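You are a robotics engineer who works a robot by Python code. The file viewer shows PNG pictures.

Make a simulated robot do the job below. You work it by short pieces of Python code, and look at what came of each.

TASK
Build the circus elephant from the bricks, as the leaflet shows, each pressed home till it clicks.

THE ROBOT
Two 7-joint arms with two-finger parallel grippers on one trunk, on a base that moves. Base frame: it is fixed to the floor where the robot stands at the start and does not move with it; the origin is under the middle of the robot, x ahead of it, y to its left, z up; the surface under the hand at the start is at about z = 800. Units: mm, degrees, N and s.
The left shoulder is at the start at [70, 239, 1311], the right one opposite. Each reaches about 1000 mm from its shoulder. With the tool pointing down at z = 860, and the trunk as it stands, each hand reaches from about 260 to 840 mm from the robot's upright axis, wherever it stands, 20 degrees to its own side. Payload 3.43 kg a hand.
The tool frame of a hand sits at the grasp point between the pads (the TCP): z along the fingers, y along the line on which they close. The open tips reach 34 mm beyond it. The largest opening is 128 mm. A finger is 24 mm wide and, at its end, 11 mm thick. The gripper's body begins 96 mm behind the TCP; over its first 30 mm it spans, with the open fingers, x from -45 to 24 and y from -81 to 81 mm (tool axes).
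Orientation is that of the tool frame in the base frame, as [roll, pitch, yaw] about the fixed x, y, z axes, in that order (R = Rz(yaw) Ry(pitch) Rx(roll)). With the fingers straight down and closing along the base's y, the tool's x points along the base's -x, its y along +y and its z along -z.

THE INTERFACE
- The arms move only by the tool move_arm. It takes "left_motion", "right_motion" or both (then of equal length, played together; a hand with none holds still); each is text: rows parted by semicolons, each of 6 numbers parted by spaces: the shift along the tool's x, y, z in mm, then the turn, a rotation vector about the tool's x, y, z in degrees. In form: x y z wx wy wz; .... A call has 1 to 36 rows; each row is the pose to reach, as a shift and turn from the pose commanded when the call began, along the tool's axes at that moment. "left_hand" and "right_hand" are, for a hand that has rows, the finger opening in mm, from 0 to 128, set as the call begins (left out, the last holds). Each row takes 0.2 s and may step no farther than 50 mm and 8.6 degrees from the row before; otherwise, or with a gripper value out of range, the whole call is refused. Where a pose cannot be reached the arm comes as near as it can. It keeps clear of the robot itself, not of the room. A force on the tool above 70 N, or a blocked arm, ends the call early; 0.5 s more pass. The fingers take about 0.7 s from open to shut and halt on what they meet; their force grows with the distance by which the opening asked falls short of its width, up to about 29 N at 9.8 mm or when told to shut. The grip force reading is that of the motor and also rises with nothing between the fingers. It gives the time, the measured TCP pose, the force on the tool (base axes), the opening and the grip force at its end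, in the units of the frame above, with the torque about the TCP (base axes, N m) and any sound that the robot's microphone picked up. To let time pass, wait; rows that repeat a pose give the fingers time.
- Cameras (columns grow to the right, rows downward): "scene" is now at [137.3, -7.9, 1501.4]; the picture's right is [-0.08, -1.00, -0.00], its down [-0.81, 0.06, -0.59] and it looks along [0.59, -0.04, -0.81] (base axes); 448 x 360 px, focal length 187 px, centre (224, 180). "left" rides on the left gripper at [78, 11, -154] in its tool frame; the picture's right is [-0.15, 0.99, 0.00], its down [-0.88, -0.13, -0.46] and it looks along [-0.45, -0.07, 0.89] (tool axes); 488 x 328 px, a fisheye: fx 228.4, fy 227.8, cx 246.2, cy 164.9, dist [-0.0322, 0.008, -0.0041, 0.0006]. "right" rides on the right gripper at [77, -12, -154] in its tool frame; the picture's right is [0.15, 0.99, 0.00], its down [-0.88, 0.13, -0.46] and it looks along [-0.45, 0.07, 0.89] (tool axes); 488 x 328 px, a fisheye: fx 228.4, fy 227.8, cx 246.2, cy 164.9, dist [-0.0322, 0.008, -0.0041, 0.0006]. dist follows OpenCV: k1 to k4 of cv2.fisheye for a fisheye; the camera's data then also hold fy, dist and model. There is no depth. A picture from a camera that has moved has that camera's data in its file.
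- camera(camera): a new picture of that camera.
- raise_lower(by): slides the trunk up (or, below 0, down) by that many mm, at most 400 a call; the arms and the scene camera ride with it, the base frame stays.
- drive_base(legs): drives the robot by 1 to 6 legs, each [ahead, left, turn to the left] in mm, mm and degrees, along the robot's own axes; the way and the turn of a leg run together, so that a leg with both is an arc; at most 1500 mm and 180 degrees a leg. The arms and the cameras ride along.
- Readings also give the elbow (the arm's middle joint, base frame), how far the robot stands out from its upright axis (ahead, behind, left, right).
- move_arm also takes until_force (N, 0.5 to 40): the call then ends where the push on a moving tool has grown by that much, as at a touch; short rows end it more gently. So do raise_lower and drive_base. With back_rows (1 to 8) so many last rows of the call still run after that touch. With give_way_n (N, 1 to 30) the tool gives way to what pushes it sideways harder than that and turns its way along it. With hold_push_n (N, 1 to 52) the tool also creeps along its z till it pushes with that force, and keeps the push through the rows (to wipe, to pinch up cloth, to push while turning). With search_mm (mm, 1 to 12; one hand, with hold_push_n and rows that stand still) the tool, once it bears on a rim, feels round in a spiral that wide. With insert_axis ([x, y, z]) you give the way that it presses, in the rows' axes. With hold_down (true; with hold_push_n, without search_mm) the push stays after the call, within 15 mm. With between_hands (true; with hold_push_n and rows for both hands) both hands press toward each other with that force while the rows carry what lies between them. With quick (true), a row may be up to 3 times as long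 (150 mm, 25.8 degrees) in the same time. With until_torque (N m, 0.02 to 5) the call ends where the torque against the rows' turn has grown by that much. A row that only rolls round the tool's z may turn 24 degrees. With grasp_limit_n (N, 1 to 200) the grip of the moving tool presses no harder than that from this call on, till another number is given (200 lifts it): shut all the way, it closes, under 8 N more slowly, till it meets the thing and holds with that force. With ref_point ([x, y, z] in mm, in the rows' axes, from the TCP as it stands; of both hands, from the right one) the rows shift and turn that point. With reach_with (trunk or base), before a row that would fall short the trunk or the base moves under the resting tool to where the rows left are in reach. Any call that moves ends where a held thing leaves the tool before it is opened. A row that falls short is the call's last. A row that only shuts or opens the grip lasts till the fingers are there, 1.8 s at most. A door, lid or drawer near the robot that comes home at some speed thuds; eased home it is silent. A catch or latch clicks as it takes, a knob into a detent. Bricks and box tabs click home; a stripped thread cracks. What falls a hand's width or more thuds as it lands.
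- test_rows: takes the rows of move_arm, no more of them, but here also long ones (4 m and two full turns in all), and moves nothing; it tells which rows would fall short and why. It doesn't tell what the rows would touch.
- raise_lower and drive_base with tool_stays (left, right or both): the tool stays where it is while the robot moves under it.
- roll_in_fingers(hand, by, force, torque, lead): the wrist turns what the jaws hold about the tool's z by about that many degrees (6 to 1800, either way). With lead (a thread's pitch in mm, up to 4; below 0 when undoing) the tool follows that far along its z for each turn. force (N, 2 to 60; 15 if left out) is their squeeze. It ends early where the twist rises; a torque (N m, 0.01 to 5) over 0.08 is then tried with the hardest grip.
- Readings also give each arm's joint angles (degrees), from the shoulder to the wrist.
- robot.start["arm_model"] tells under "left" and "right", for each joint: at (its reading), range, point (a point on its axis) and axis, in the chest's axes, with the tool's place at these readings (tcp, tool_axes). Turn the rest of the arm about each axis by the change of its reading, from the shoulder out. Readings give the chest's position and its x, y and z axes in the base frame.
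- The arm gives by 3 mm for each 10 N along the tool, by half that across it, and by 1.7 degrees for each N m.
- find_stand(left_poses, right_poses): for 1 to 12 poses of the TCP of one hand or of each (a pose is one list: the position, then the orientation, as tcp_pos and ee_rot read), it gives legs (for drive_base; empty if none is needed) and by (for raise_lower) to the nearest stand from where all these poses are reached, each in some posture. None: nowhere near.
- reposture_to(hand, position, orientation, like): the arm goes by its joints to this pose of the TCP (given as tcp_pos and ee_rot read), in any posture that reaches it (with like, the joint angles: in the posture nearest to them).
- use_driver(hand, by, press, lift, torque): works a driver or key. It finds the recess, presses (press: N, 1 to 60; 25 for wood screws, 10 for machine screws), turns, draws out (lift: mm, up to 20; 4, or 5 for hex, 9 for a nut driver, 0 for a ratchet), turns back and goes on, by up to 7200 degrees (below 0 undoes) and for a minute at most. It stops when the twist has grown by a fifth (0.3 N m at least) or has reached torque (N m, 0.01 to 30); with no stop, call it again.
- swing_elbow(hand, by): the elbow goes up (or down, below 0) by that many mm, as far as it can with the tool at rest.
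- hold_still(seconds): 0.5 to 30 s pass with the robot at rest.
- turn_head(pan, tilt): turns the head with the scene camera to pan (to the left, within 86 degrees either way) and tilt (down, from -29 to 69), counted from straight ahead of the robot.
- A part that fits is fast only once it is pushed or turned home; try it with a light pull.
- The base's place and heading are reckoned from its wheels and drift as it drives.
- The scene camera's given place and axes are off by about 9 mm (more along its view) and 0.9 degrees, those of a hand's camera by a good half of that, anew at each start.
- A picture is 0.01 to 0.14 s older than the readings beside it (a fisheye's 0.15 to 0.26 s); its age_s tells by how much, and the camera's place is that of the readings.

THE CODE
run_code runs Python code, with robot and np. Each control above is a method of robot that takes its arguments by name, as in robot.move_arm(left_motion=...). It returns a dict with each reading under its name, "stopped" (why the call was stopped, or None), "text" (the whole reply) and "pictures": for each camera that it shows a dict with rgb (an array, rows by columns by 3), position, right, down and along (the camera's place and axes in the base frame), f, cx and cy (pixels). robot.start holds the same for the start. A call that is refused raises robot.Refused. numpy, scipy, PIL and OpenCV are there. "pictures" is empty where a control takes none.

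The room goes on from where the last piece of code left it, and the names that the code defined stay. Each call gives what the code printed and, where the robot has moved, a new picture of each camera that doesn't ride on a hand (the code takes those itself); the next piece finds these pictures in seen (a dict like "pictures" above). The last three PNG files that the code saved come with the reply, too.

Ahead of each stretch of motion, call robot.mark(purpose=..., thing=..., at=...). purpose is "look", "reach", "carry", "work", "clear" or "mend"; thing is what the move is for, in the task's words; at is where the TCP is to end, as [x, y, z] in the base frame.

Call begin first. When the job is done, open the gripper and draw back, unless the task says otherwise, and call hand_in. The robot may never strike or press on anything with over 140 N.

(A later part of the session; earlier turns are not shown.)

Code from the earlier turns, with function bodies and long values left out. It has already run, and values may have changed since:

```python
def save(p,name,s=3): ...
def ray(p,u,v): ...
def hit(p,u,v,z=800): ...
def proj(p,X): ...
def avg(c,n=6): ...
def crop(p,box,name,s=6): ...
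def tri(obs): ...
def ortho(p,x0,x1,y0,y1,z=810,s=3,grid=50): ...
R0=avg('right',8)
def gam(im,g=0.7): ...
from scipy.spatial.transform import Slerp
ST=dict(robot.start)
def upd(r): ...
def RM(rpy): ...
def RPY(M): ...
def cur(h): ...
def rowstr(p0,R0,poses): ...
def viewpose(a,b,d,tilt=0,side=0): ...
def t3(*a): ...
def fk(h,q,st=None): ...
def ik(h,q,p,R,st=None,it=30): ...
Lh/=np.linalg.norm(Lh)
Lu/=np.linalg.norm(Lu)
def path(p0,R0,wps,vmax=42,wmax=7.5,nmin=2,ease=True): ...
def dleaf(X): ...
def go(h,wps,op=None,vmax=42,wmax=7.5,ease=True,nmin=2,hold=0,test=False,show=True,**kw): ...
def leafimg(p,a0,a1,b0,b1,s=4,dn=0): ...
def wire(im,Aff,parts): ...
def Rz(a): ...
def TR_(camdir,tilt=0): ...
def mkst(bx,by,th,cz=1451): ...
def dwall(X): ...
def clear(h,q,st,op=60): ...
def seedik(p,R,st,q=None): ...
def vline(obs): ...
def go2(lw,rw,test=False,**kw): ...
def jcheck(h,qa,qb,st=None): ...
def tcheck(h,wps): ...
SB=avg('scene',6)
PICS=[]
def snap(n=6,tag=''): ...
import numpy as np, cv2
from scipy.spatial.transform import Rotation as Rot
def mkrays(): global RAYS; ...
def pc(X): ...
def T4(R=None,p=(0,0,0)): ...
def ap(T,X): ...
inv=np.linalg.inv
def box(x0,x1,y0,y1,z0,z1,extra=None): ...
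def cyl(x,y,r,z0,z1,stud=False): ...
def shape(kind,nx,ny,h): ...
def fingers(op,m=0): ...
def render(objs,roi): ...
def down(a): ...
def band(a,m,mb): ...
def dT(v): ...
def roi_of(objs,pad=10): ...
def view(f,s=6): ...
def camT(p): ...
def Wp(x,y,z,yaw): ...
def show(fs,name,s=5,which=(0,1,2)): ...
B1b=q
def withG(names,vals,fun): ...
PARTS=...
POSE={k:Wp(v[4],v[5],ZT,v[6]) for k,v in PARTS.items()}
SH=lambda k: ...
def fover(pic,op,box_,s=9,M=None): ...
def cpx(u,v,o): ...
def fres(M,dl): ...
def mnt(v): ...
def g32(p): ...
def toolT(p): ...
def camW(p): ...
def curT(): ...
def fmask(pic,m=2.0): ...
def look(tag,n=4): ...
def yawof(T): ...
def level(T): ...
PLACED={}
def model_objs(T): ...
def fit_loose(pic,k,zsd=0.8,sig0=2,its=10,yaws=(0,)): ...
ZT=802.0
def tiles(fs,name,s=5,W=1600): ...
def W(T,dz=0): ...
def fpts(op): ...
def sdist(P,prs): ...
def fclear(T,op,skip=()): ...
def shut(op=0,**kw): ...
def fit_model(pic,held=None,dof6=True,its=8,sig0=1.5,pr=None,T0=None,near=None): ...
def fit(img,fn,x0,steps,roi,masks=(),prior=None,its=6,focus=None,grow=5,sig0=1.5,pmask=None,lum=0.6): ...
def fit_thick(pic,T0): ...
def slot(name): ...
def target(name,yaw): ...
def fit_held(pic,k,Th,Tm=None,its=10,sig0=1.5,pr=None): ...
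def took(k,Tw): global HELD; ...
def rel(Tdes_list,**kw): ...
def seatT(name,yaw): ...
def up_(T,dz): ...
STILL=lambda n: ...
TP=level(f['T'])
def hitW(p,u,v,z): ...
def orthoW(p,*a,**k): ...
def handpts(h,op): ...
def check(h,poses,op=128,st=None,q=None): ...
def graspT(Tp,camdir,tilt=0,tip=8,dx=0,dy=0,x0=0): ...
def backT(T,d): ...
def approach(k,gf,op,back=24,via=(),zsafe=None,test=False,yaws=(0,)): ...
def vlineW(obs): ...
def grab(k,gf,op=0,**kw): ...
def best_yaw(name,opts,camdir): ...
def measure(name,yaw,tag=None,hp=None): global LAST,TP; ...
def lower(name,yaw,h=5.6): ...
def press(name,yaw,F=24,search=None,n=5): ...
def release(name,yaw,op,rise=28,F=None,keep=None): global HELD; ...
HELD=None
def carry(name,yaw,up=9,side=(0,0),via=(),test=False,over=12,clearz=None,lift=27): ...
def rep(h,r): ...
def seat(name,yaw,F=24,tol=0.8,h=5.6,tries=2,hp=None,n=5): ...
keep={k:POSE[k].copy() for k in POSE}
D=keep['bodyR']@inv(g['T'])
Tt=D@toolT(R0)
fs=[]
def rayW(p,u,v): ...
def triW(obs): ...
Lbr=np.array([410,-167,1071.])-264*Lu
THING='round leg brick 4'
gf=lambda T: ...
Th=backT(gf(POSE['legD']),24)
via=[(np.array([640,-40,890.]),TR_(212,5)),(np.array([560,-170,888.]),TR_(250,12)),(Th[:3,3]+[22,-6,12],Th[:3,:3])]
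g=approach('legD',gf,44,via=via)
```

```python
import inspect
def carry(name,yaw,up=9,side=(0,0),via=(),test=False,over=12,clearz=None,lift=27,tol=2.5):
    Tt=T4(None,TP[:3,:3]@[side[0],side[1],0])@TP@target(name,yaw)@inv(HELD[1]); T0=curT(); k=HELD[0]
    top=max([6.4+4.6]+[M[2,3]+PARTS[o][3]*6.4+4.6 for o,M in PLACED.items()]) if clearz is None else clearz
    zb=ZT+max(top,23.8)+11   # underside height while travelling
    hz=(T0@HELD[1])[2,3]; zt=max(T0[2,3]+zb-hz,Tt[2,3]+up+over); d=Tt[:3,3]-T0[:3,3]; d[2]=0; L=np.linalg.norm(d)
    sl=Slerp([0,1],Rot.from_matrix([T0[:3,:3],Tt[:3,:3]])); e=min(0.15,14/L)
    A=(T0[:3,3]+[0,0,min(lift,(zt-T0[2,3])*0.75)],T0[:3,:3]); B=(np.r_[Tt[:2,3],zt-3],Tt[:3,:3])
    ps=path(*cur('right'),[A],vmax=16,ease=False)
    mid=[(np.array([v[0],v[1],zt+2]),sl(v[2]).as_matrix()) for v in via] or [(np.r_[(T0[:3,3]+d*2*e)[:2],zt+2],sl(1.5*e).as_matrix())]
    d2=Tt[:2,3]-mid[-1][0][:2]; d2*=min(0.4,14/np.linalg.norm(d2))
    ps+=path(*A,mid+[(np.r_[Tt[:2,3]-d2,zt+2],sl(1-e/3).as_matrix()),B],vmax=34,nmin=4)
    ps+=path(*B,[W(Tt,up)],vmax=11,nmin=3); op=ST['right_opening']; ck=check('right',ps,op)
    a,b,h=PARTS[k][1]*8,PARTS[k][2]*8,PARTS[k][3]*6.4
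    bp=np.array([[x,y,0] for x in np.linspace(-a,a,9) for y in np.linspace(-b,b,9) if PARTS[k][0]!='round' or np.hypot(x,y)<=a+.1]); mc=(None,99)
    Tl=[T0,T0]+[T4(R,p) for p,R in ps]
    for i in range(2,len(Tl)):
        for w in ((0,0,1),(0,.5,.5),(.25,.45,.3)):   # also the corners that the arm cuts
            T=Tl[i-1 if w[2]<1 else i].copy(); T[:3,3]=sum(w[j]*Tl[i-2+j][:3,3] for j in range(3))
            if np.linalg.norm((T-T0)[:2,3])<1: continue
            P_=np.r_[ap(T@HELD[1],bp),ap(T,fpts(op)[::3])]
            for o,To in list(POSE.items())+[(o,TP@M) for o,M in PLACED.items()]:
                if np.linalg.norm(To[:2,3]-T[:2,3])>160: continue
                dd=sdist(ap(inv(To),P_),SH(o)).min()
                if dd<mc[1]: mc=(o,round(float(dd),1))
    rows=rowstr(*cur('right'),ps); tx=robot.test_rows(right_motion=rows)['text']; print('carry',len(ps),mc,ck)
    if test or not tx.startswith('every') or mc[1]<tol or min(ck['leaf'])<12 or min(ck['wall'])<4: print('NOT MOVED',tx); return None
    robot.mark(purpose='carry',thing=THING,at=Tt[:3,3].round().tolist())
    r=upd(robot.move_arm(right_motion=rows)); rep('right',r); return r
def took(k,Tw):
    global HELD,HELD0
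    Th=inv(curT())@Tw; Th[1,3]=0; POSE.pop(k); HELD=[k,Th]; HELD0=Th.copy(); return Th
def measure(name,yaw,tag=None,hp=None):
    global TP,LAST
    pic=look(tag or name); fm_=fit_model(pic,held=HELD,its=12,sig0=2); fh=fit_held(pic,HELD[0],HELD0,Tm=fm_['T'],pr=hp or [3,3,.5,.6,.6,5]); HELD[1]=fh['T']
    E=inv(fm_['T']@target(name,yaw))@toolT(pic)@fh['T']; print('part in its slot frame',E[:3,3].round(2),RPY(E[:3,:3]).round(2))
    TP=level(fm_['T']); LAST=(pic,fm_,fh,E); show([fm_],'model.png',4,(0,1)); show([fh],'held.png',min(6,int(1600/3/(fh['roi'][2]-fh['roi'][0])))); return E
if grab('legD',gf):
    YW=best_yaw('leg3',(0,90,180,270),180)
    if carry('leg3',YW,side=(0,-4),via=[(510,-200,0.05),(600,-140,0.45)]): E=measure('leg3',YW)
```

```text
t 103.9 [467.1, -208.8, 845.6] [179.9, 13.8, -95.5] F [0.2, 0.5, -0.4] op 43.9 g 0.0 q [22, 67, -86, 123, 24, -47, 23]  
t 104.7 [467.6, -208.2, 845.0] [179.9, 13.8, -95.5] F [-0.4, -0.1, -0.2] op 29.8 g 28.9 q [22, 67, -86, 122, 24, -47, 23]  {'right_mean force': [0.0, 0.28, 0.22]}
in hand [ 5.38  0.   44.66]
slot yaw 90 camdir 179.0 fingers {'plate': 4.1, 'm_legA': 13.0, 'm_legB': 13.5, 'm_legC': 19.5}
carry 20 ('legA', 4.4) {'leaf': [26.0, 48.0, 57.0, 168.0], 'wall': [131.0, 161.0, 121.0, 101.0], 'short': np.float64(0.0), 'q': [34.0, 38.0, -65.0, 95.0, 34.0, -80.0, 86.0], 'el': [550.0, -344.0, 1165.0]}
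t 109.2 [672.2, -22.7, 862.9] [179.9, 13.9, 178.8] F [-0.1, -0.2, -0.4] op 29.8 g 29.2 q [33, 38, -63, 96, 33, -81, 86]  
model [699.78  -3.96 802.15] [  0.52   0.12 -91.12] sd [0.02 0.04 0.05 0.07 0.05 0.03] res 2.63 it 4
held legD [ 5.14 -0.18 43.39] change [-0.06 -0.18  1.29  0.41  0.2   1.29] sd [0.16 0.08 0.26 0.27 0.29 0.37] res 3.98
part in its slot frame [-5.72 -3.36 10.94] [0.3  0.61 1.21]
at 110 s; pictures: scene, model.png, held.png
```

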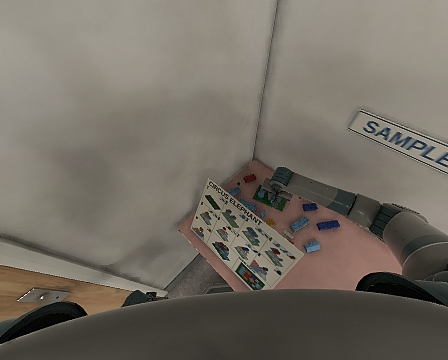

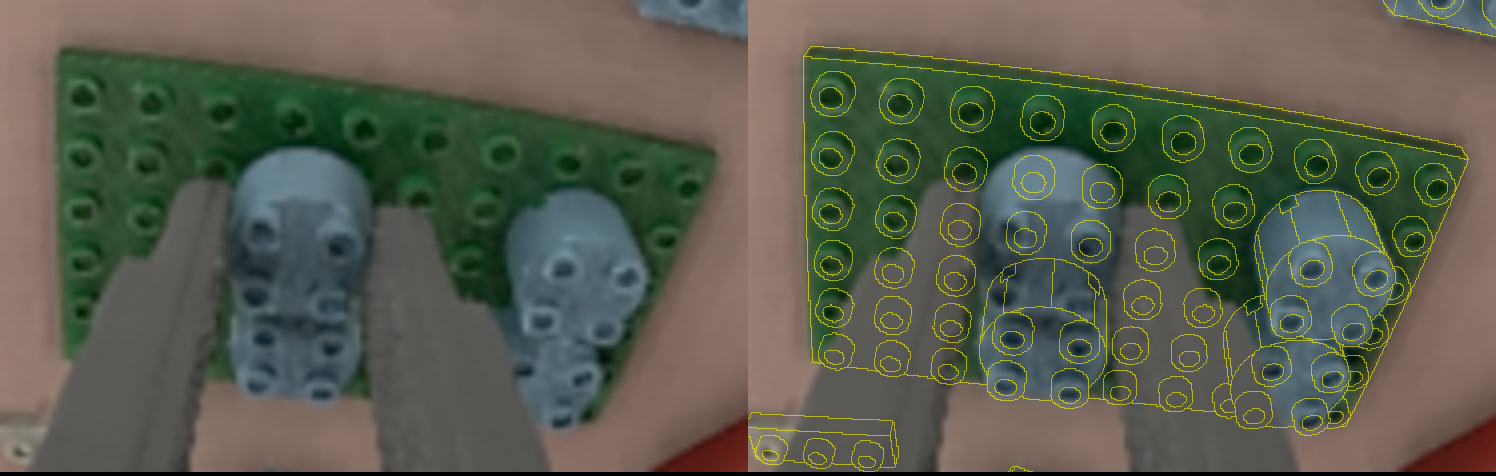

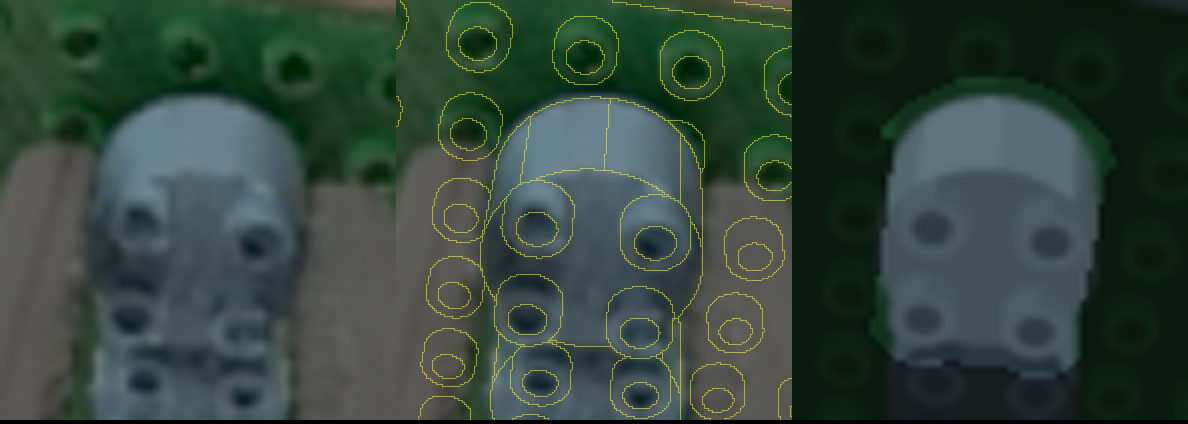

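```python
r=seat('leg3',YW)
if r.get('heard')=='click': release('leg3',YW,44,rise=30)
```

```text
t 110.5 [679.1, -18.6, 857.2] [-179.9, 13.7, 177.7] F [-0.2, 0.9, 0.5] op 29.8 g 29.1 q [33, 37, -63, 94, 33, -80, 86]  
model [700.24  -3.16 801.54] [  0.41   0.1  -91.02] sd [0.02 0.04 0.05 0.07 0.04 0.03] res 2.56 it 4
held legD [ 4.91 -0.21 44.05] change [ 0.32 -0.21  0.7   0.14 -0.07  1.2 ] sd [0.16 0.08 0.25 0.26 0.29 0.34] res 3.83
part in its slot frame [ 0.88 -0.21  5.24] [-0.06  0.44  0.09]
t 111.7 [676.8, -18.5, 857.6] [179.9, 13.8, 177.9] F [-1.5, 0.1, -0.7] op 29.8 g 29.0 q [33, 37, -63, 94, 32, -80, 86]  {'right_mean force': [-0.12, -0.29, -0.01]}
model [699.4   -3.45 802.04] [ 2.800e-01  8.000e-02 -9.117e+01] sd [0.02 0.04 0.05 0.07 0.05 0.03] res 2.6 it 4
held legD [ 4.96 -0.28 43.79] change [ 0.21 -0.28  0.94  0.02 -0.2   1.13] sd [0.16 0.08 0.24 0.26 0.29 0.33] res 3.85
part in its slot frame [-0.78  0.13  5.45] [-0.16  0.18  0.06]
t 113.4 [677.2, -17.4, 850.7] [-180.0, 14.2, 177.7] F [-2.1, -3.4, 20.7] op 29.8 g 29.0 q [33, 36, -63, 93, 32, -79, 86]  {'right_mean force': [-0.83, -1.97, 10.9], 'heard': 'click'}
from seat [-0.31  1.23 -1.35]
t 114.0 [677.2, -17.4, 850.6] [-179.9, 14.2, 177.4] F [0.5, -0.6, 8.4] op 30.4 g 28.6 q [33, 36, -63, 94, 31, -80, 86]  
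t 115.9 [675.5, -19.5, 877.5] [-179.9, 14.2, 177.4] F [0.7, -0.2, -0.1] op 44.3 g 0.2 q [33, 38, -62, 98, 33, -83, 87]
at 116 s; pictures: scene, model.png, held.png
```

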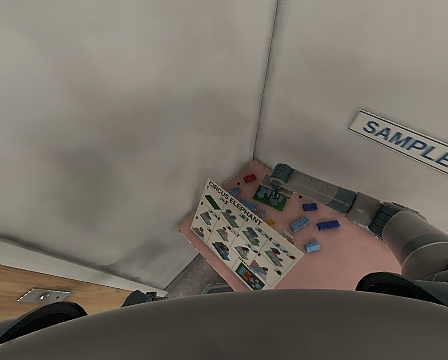

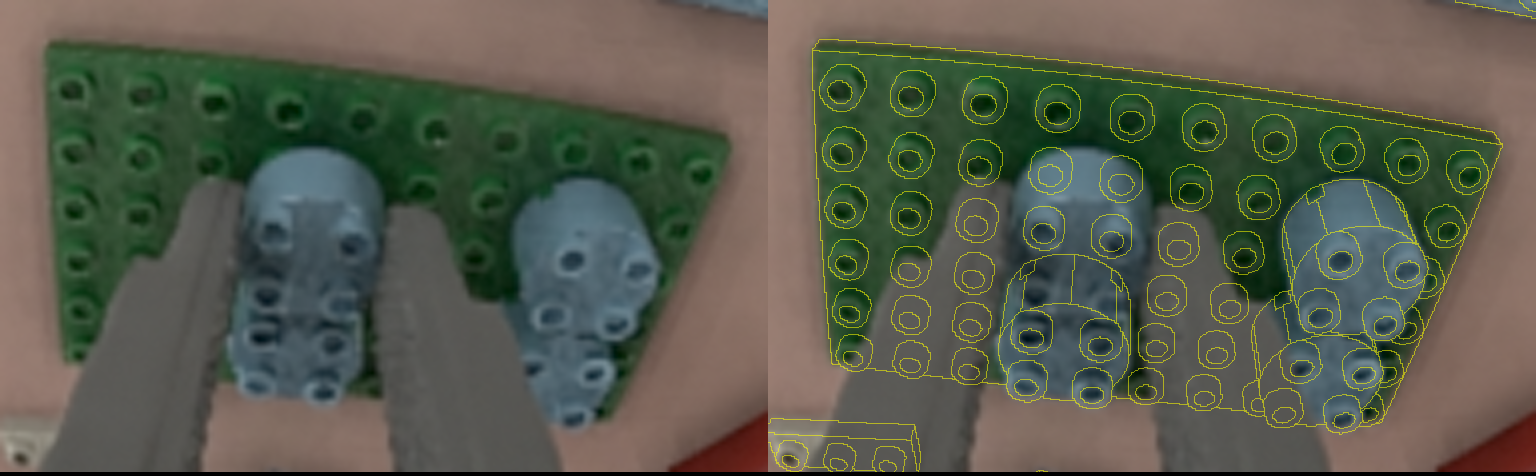

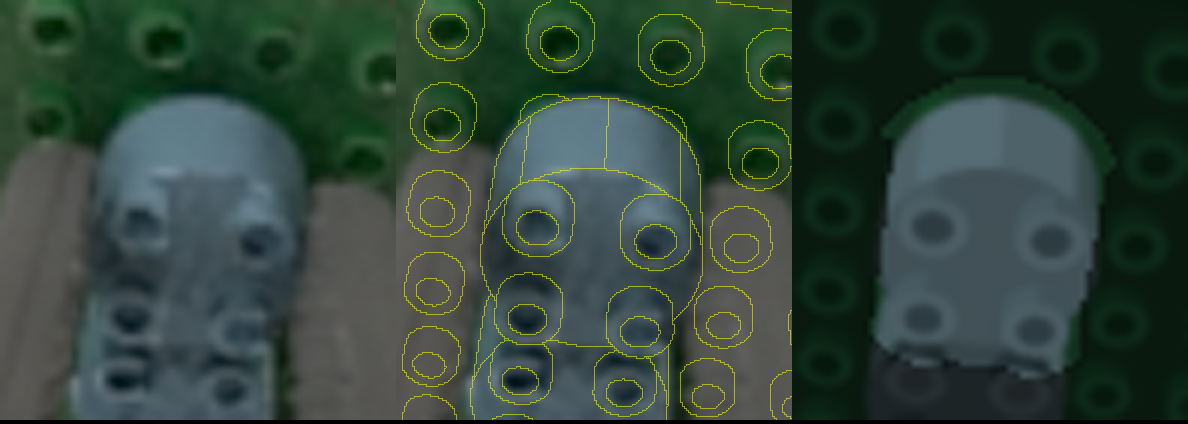

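```python
def seat(name,yaw,F=24,tol=1.1,h=5.8,tries=2,hp=None,n=5):
    for i in range(tries):
        lower(name,yaw,h); E=measure(name,yaw,hp=hp)
        L=max(PARTS[HELD[0]][1:3])*8-8; err=np.hypot(*E[:2,3])+abs(np.radians(yawof(E)))*L*0.5
        if err<tol+0.1*i: return press(name,yaw,F,n=n)
    print('not lined up'); return {}
THING='light blue 2x2 brick'
gf=lambda T:graspT(T,180+yawof(T),11,tip=8,x0=1)
g=approach('b22',gf,46)
if g and g['res']<4.5 and grab('b22',gf):
    YW=best_yaw('tip',(0,90,180,270),270)
    if carry('tip',YW,via=[(775,-45,0.2)]): E=measure('tip',YW)
```

```text
grasp [804.8 -12.2 845.5] {'b22': 9.0, 'w1': 15.4, 'plate': 39.9, 'm_legA': 55.3} on the way ('b22', 14.9) {'leaf': [94.0, 127.0, 127.0, 137.0], 'wall': [26.0, 32.0, 49.0, 131.0], 'short': np.float64(0.0), 'q': [42.0, 28.0, -56.0, 62.0, 39.0, -75.0, 82.0], 'el': [569.0, -255.0, 1174.0]}
t 117.4 [799.0, -11.1, 870.3] [-179.9, 10.5, 158.7] F [0.1, -0.1, 0.3] op 46.1 g 0.1 q [42, 30, -56, 69, 40, -79, 84]  
b22 [808.8 -13.2 803.9] yaw -21.2 moved [-1.1  1.   2. ] sd [0.18 0.04 0.29 0.16] res 3.0
t 119.0 [805.1, -10.5, 846.7] [180.0, 11.4, 158.7] F [-0.5, -0.4, 0.7] op 46.1 g 0.2 q [42, 28, -56, 64, 38, -76, 83]  
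t 119.6 [804.6, -10.3, 846.3] [-179.9, 11.3, 158.7] F [0.4, 0.3, -0.6] op 30.5 g 29.1 q [42, 28, -56, 64, 38, -76, 83]  {'right_mean force': [-0.17, 0.17, 0.3]}
in hand [ 3.45  0.   42.57]
slot yaw 180 camdir 268.7 fingers {'plate': 2.1, 'm_legD': 19.5, 'm_legA': 19.6, 'w1': 42.8}
carry 22 ('legA', 13.3) {'leaf': [170.0, 205.0, 160.0, 143.0], 'wall': [18.0, 34.0, 51.0, 86.0], 'short': np.float64(0.0), 'q': [41.0, 49.0, -73.0, 89.0, 62.0, -58.0, -18.0], 'el': [577.0, -403.0, 1231.0]}
t 124.4 [698.2, -73.0, 860.2] [179.9, 11.3, -91.0] F [1.4, 0.3, 0.0] op 30.5 g 29.2 q [40, 50, -72, 90, 62, -58, -18]  
model [700.73  -4.78 801.91] [  0.59   0.25 -91.78] sd [0.07 0.05 0.08 0.09 0.07 0.05] res 3.1 it 8
held b22 [ 2.89 -0.32 42.31] change [ 0.5  -0.33  0.36 -0.42 -0.18 -0.15] sd [0.13 0.09 0.23 0.27 0.21 0.2 ] res 3.74
part in its slot frame [1.16 0.09 9.91] [0.27 0.07 0.67]
at 125 s; pictures: scene, c.png, model.png, held.png
```

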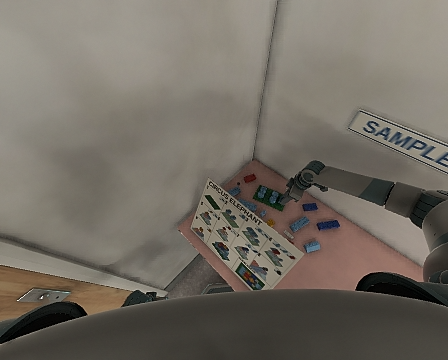

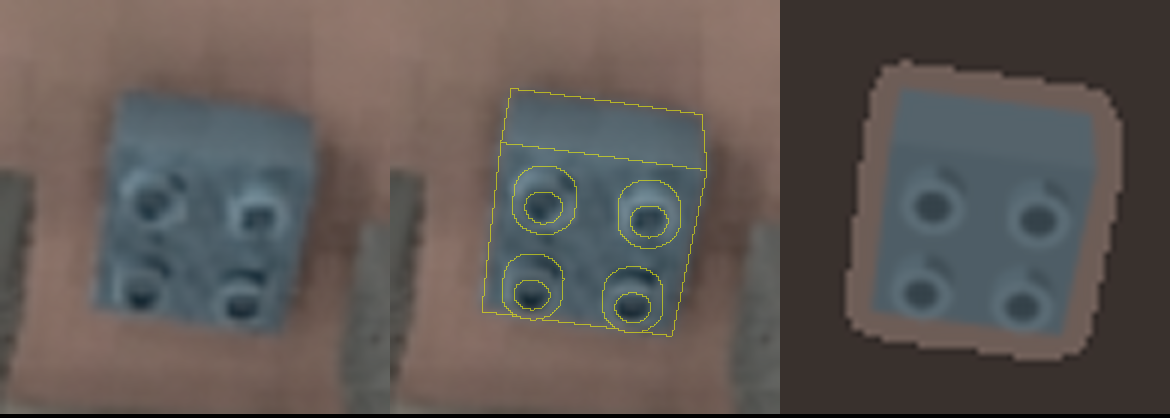

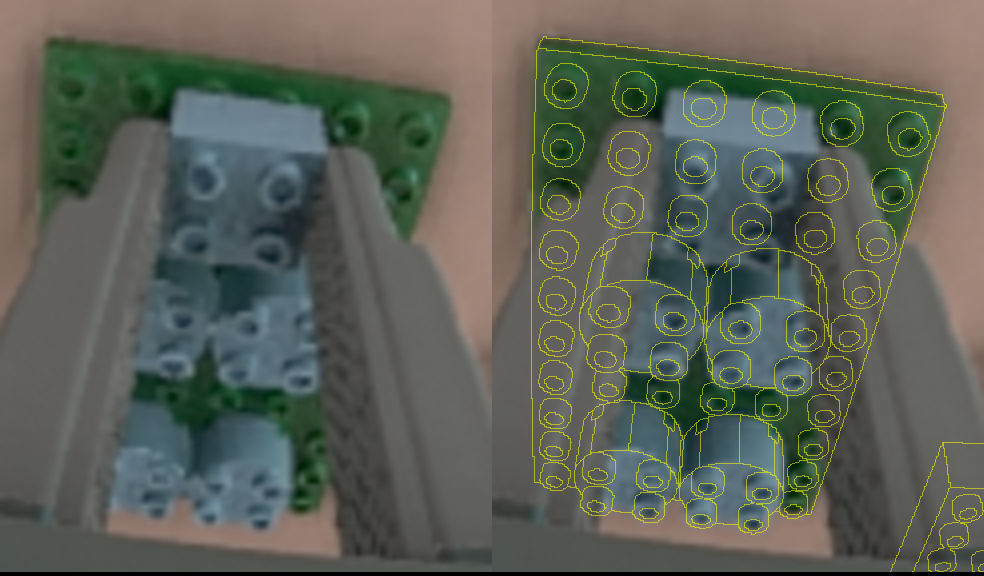

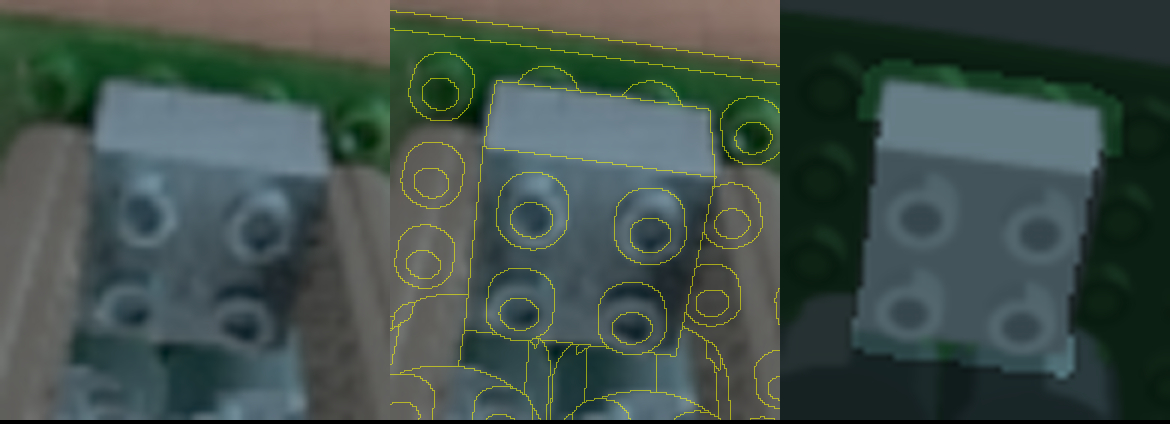

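```python
r=seat('tip',YW)
if r.get('heard')=='click': release('tip',YW,46,rise=30)
for k in ('bodyR','bodyL'):
    y=yawof(POSE[k])
    for cd,op in ((y+270,104),(y+180,44)):
        Tg=graspT(POSE[k],cd,0,tip=8); print(k,round(cd%360),fclear(Tg,op),check('right',[W(Tg,25),W(Tg)],op))
```

```text
t 125.7 [697.6, -74.8, 857.1] [179.8, 11.2, -91.7] F [0.0, -0.3, -0.5] op 30.5 g 28.9 q [40, 50, -72, 89, 62, -58, -18]  
model [699.64  -5.81 802.88] [ 8.000e-02  2.000e-02 -9.174e+01] sd [0.07 0.04 0.08 0.08 0.06 0.04] res 2.94 it 5
held b22 [ 2.96 -0.21 41.97] change [ 0.36 -0.21  0.69 -0.09 -0.27  0.1 ] sd [0.13 0.1  0.23 0.3  0.22 0.22] res 3.58
part in its slot frame [-0.07 -0.14  5.9 ] [ 0.28 -0.15  0.32]
t 127.4 [700.0, -74.8, 852.0] [179.9, 11.6, -91.6] F [-2.7, -3.8, 22.5] op 30.5 g 28.8 q [40, 49, -72, 88, 62, -57, -18]  {'right_mean force': [-1.8, -2.45, 12.71], 'heard': 'click'}
from seat [2.56 0.22 1.  ]
t 128.1 [700.0, -74.8, 852.1] [179.9, 11.6, -91.6] F [-0.2, -0.4, 6.9] op 30.5 g 28.5 q [40, 49, -72, 89, 62, -57, -18]  
t 130.0 [697.3, -76.4, 879.1] [179.9, 11.5, -91.6] F [0.0, -0.4, 0.2] op 45.5 g 0.0 q [41, 51, -71, 93, 62, -60, -16]  
bodyR 237 {'w2': 2.5, 'bodyR': 6.0, 'spare': 26.6, 'ears': 29.8} {'leaf': [129.0, 148.0, 148.0, 263.0], 'wall': [96.0, 136.0, 121.0, 101.0], 'short': np.float64(0.0), 'q': [30.0, 56.0, -71.0, 102.0, 51.0, -67.0, 23.0], 'el': [542.0, -466.0, 1232.0]}
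bodyR 147 {'bodyR': 8.0, 'w2': 50.3, 'rump': 54.6, 'plate': 57.9} {'leaf': [94.0, 148.0, 144.0, 246.0], 'wall': [121.0, 136.0, 136.0, 137.0], 'short': np.float64(0.0), 'q': [18.0, 52.0, -52.0, 102.0, 47.0, -75.0, 106.0], 'el': [502.0, -471.0, 1191.0]}
bodyL 182 {'bodyL': 6.0, 'b12': 14.3, 'head': 21.9, 'plate': 38.7} {'leaf': [20.0, 60.0, 60.0, 81.0], 'wall': [86.0, 126.0, 126.0, 179.0], 'short': np.float64(0.0), 'q': [35.0, 22.0, -61.0, 83.0, 41.0, -85.0, 79.0], 'el': [526.0, -238.0, 1130.0]}
bodyL 92 {'bodyL': 8.0, 'plate': 19.1, 'm_legB': 38.7, 'head': 52.2} {'leaf': [50.0, 60.0, 5.0, 0.0], 'wall': [80.0, 126.0, 127.0, 259.0], 'short': np.float64(0.0), 'q': [24.0, 13.0, -38.0, 83.0, 25.0, -95.0, 155.0], 'el': [452.0, -216.0, 1080.0]}
at 130 s; pictures: scene, model.png, held.png
```

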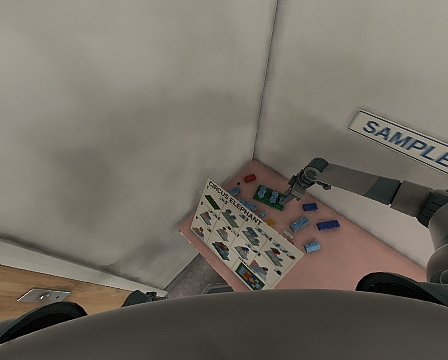

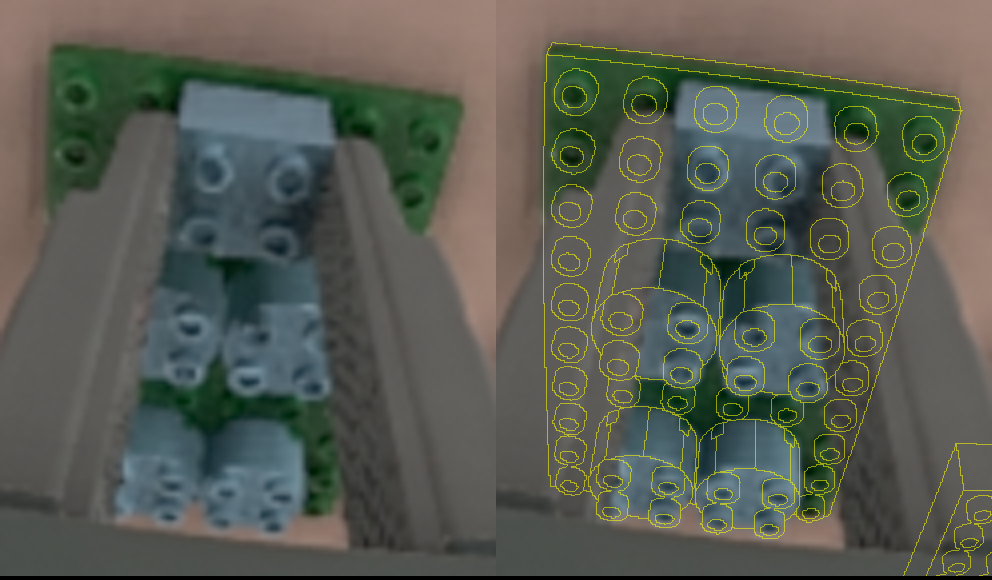

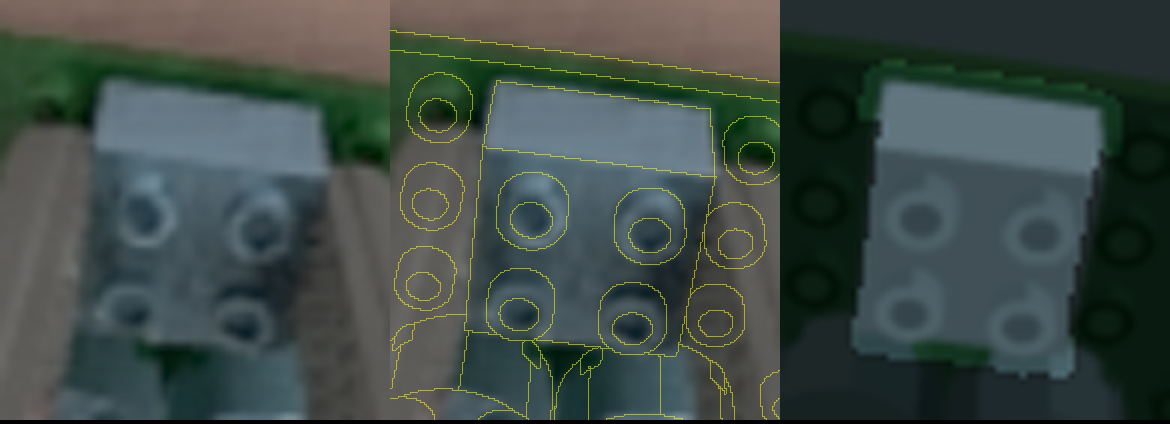

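```python
THING='light blue 2x6 brick 1'
gf=lambda T:graspT(T,yawof(T),0,tip=7)
g=approach('bodyR',gf,46)
if g and g['res']<4.5 and grab('bodyR',gf):
    YW=best_yaw('body2',(0,180),270)
    if carry('body2',YW): E=measure('body2',YW)
```

```text
grasp [ 618.6 -173.6  843. ] {'bodyR': 9.0, 'w2': 50.3, 'rump': 53.2, 'plate': 56.8} on the way ('bodyR', 13.9) {'leaf': [140.0, 148.0, 148.0, 250.0], 'wall': [48.0, 78.0, 78.0, 77.0], 'short': np.float64(0.0), 'q': [41.0, 57.0, -86.0, 102.0, 53.0, -61.0, -62.0], 'el': [568.0, -455.0, 1260.0]}
t 132.5 [619.2, -172.8, 865.9] [-179.9, -0.2, -33.1] F [0.0, 0.4, 0.8] op 45.5 g 0.0 q [41, 59, -84, 107, 54, -64, -61]  
bodyR [ 621.5 -175.2  802.2] yaw -32.7 moved [ 2.9 -1.7  0.2] sd [0.06 0.03 0.15 0.05] res 3.33
t 134.1 [621.8, -175.3, 844.6] [180.0, 0.1, -32.8] F [0.5, -0.1, 0.5] op 45.5 g 0.1 q [40, 58, -84, 103, 53, -62, -62]  
t 135.0 [620.7, -175.6, 842.8] [180.0, 0.1, -32.8] F [0.0, 0.6, 0.3] op 30.4 g 29.2 q [40, 58, -84, 103, 53, -62, -62]  {'right_mean force': [-0.09, 0.17, 0.27]}
in hand [ 0.51  0.   40.61]
slot yaw 0 camdir 268.2 fingers {'m_legB': 7.1, 'm_legD': 8.1, 'm_legC': 14.1, 'm_legA': 14.7}
carry 15 ('legA', 4.4) {'leaf': [136.0, 150.0, 152.0, 187.0], 'wall': [60.0, 95.0, 95.0, 77.0], 'short': np.float64(0.0), 'q': [48.0, 35.0, -72.0, 78.0, 58.0, -76.0, -15.0], 'el': [597.0, -291.0, 1214.0]}
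t 138.4 [715.9, 11.5, 879.2] [-180.0, 0.2, -91.6] F [-0.4, 0.0, -1.0] op 30.4 g 29.1 q [48, 35, -73, 79, 59, -76, -14]  
model [701.41  -4.16 802.51] [ 5.30e-01 -6.00e-02 -9.16e+01] sd [0.03 0.03 0.08 0.06 0.07 0.03] res 3.13 it 5
held bodyR [ 0.18 -0.24 40.79] change [-0.33  0.24 -0.17  0.53  0.36 -0.04] sd [0.06 0.08 0.11 0.21 0.11 0.04] res 3.6
part in its slot frame [-0.06 -1.39 10.09] [-0.    0.62  0.02]
at 139 s; pictures: scene, c.png, model.png, held.png
```

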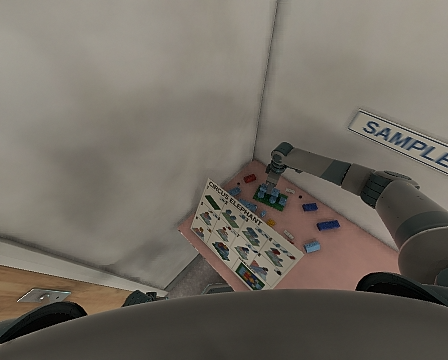

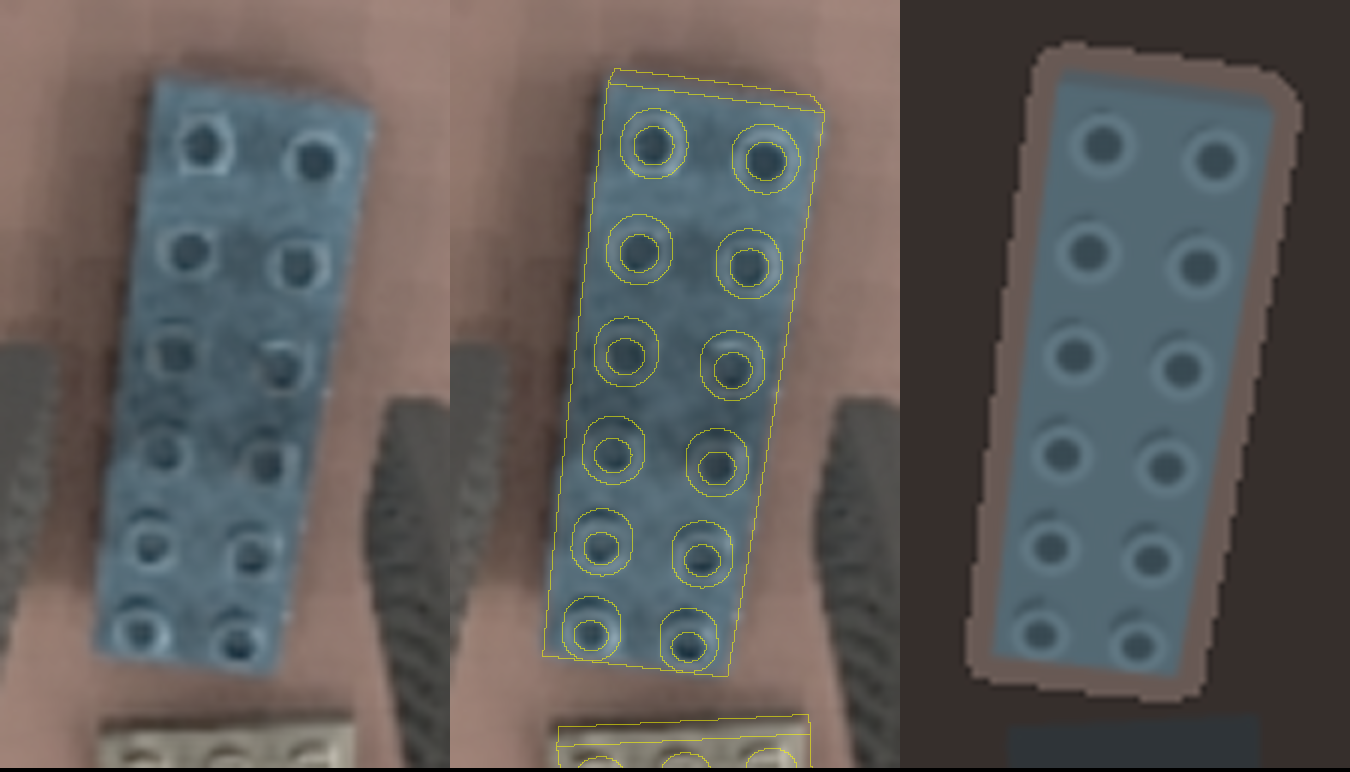

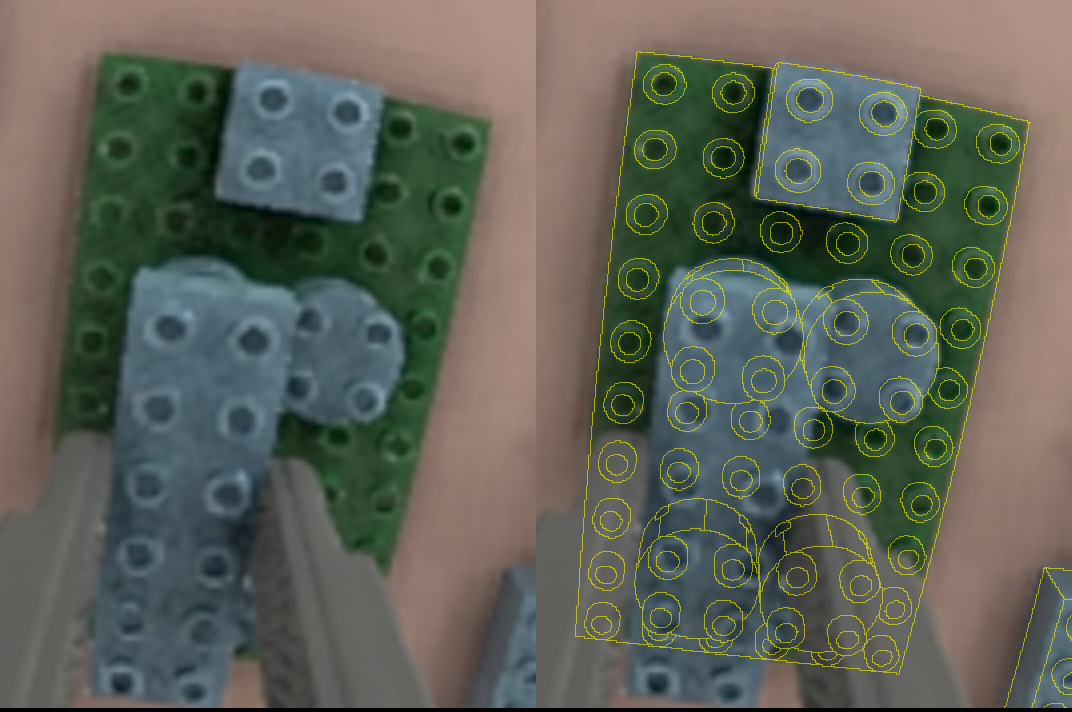

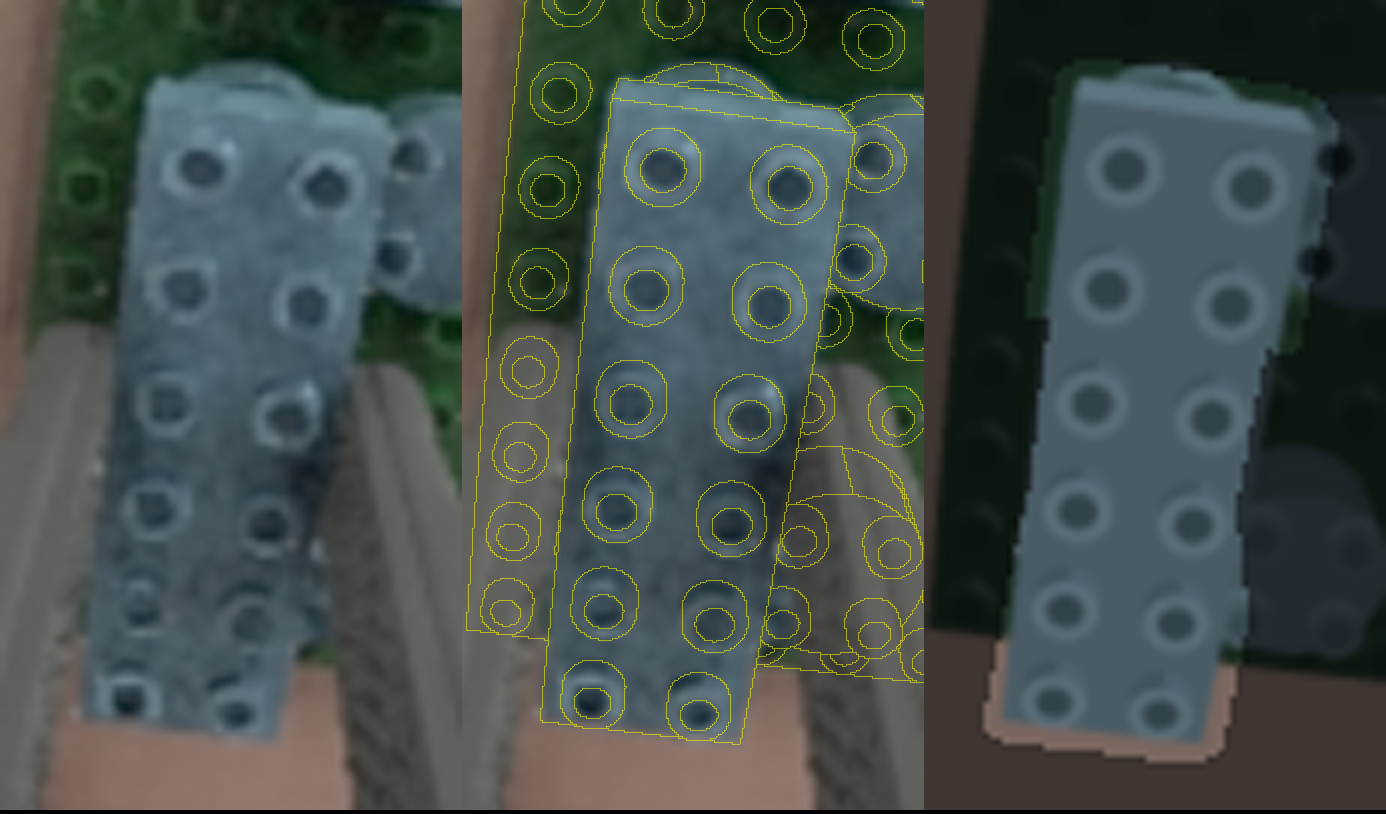

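```python
r=seat('body2',YW,F=32,n=6)
E=measure('body2',YW,hp=[3,3,3,2,2,5])
```

```text
t 139.7 [717.2, 11.6, 874.5] [-180.0, 0.3, -91.6] F [-0.1, -0.1, -1.0] op 30.4 g 28.9 q [48, 35, -73, 78, 59, -75, -14]  
model [701.76  -4.02 802.49] [ 5.400e-01 -8.000e-02 -9.166e+01] sd [0.03 0.03 0.07 0.05 0.06 0.03] res 3.16 it 6
held bodyR [ 0.35 -0.43 40.51] change [-0.16  0.43  0.1   0.92  0.19 -0.11] sd [0.06 0.08 0.1  0.2  0.1  0.04] res 3.47
part in its slot frame [ 0.29 -0.3   5.57] [0.38 0.38 0.01]
t 141.7 [717.7, 11.9, 869.7] [-180.0, 0.2, -91.6] F [-3.9, -4.6, 29.7] op 30.4 g 28.8 q [48, 34, -73, 76, 59, -74, -16]  {'right_mean force': [-2.1, -2.55, 17.5], 'heard': 'click'}
from seat [0.14 0.13 0.97]
model [701.53  -3.41 802.9 ] [  0.52  -0.24 -91.54] sd [0.03 0.03 0.07 0.05 0.06 0.02] res 3.05 it 5
held bodyR [ 0.45 -0.92 40.23] change [-0.06  0.92  0.39  2.26  0.16 -0.19] sd [0.06 0.06 0.11 0.17 0.11 0.04] res 3.43
part in its slot frame [0.58 1.01 0.88] [ 1.74  0.5  -0.19]
at 142 s; pictures: scene, model.png, held.png
```

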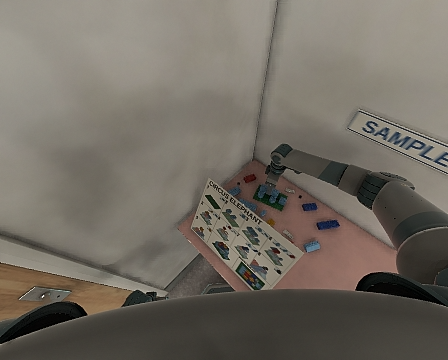

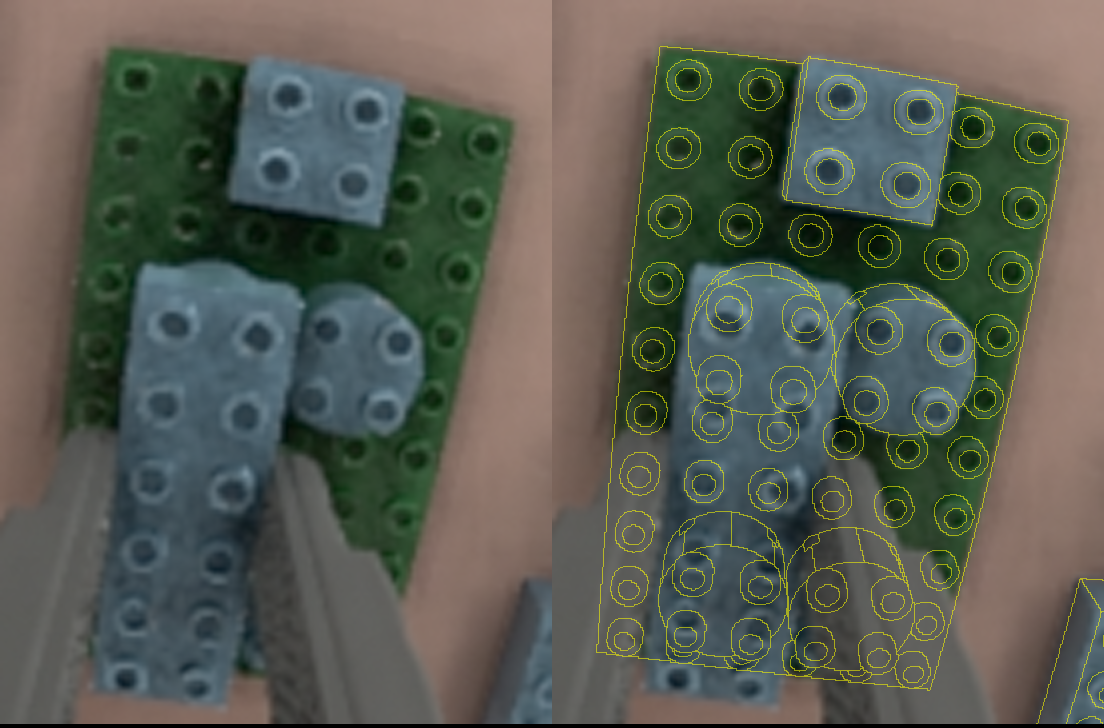

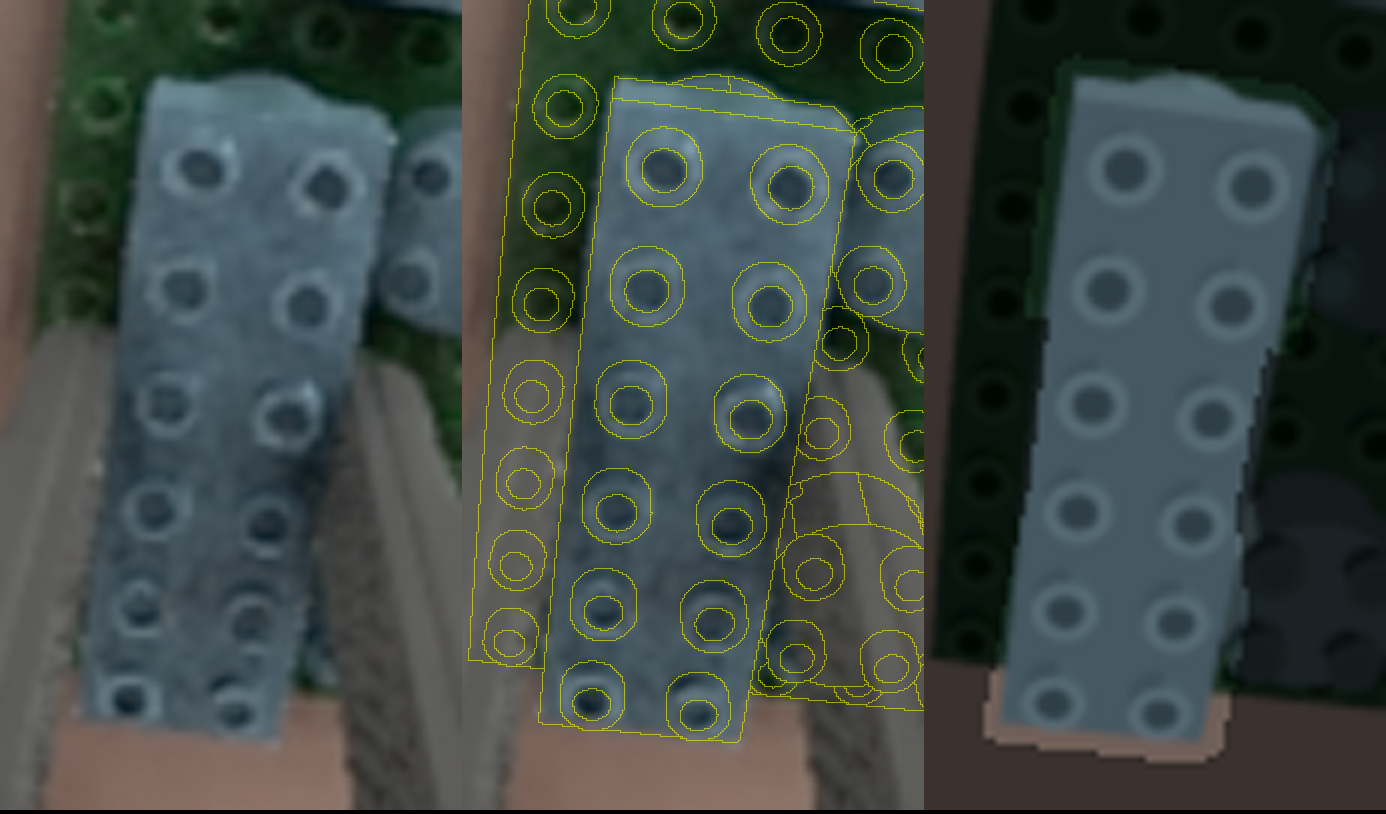

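```python
def measure(name,yaw,tag=None,hp=None):
    global TP,LAST
    pic=look(tag or name); fm_=fit_model(pic,held=HELD,its=12,sig0=2,pr=[9,9,9,.3,.3,3]); fh=fit_held(pic,HELD[0],HELD0,Tm=fm_['T'],pr=hp or [3,3,.5,.25,.25,5]); HELD[1]=fh['T']
    E=inv(fm_['T']@target(name,yaw))@toolT(pic)@fh['T']; print('part in its slot frame',E[:3,3].round(2),RPY(E[:3,:3]).round(2))
    TP=level(fm_['T']); LAST=(pic,fm_,fh,E); show([fm_],'model.png',4,(0,1)); show([fh],'held.png',min(6,int(1600/3/(fh['roi'][2]-fh['roi'][0])))); return E
release('body2',YW,46,rise=32)
THING='light blue 2x6 brick 2'
gf=lambda T:graspT(T,yawof(T)+270,-6,tip=7)
Th=backT(gf(POSE['bodyL']),24)
via=[(np.array([690,35,905.]),TR_(235,-2)),(np.array([645,70,892.]),TR_(195,-5)),(Th[:3,3]+[10,-3,10],Th[:3,:3])]
g=approach('bodyL',gf,108,via=via)
```

```text
t 142.9 [717.8, 11.9, 869.7] [-179.9, 0.2, -91.6] F [-0.7, 1.0, 5.7] op 30.4 g 29.8 q [48, 35, -73, 78, 58, -74, -15]  
t 144.8 [716.2, 9.6, 897.3] [-179.9, 0.2, -91.6] F [0.0, 1.1, 0.6] op 45.6 g 0.0 q [49, 36, -72, 82, 59, -78, -13]  
grasp [604.   87.7 843.4] {'bodyL': 8.0, 'b12': 12.9, 'head': 18.9, 'hat': 39.7} on the way ('m_bodyR', 12.3) {'leaf': [39.0, 86.0, 86.0, 87.0], 'wall': [64.0, 98.0, 99.0, 98.0], 'short': np.float64(0.0), 'q': [37.0, 22.0, -60.0, 79.0, 49.0, -85.0, 75.0], 'el': [535.0, -231.0, 1138.0]}
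t 147.9 [606.8, 90.0, 868.1] [-179.8, -6.1, -178.4] F [0.2, -0.2, 0.3] op 107.6 g 0.1 q [38, 23, -59, 83, 49, -89, 77]  
bodyL [600.6  87.  802.1] yaw -88.3 moved [ 0.1 -0.5  0.8] sd [0.03 0.05 0.15 0.06] res 3.0
at 148 s; pictures: scene
```

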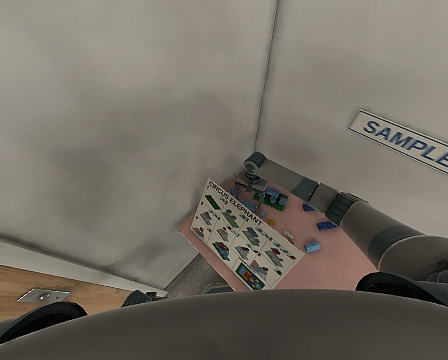

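```python
_show=show
def show(fs,name,s=5,which=(0,1,2)):
    w=max(f['roi'][2]-f['roi'][0] for f in fs)*len(which); _show(fs,name,max(1,min(s,int(1800/w))),which)
save(PICS[-1],'a.png')
for k in ('head','b12','hat'): POSE[k]=fit_loose(PICS[-1],k,zsd=.5)['T']
if grab('bodyL',gf):
    YW=best_yaw('body1',(0,180),180)
    if carry('body1',YW,side=(0,-4.5)): E=measure('body1',YW)
```

```text
head [643.9 178.4 802.3] yaw -33.8 moved [ 0.2  1.2 -0.6] sd [0.11 0.24 0.35 0.33] res 2.52
b12 [593.   -1.7 801.8] yaw -20.3 moved [-0.5  2.  -0.2] sd [0.13 0.11 0.35 0.3 ] res 3.01
hat [535.2  13.3 802.2] yaw -13.1 moved [-0.6  2.5 -0.3] sd [0.04 0.1  0.28 0.21] res 3.58
t 149.4 [605.2, 86.7, 843.4] [-179.8, -6.2, -178.4] F [0.2, -0.2, 0.0] op 107.6 g 0.0 q [37, 22, -60, 80, 48, -86, 76]  
t 150.5 [604.8, 86.3, 843.3] [-179.9, -6.3, -178.4] F [0.5, -0.1, -0.4] op 94.5 g 28.9 q [36, 22, -59, 80, 48, -86, 75]  {'right_mean force': [0.04, -0.24, -0.06]}
in hand [-0.36  0.   41.38]
slot yaw 0 camdir 178.4 fingers {'m_b22': 2.4, 'm_bodyR': 7.8, 'm_legB': 10.2, 'm_legD': 10.3}
carry 10 ('legB', 4.4) {'leaf': [38.0, 85.0, 90.0, 90.0], 'wall': [81.0, 100.0, 100.0, 133.0], 'short': np.float64(0.0), 'q': [39.0, 31.0, -55.0, 79.0, 54.0, -87.0, 69.0], 'el': [562.0, -285.0, 1168.0]}
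t 153.0 [684.9, 12.2, 881.3] [179.9, -6.2, 178.3] F [0.2, 0.0, 0.1] op 94.5 g 29.4 q [38, 32, -54, 80, 54, -87, 70]  
model [699.74  -3.65 803.72] [ 5.500e-01 -5.000e-02 -9.167e+01] sd [0.03 0.03 0.08 0.07 0.05 0.03] res 2.85 it 5
held bodyL [-0.85 -0.22 41.13] change [ 0.22  0.51  0.2  -0.33  0.05 -0.14] sd [0.05 0.04 0.11 0.1  0.15 0.05] res 3.69
part in its slot frame [ 0.96 -2.63 10.99] [-0.79  0.29 -0.13]
at 153 s; pictures: scene, a.png, model.png, held.png
```

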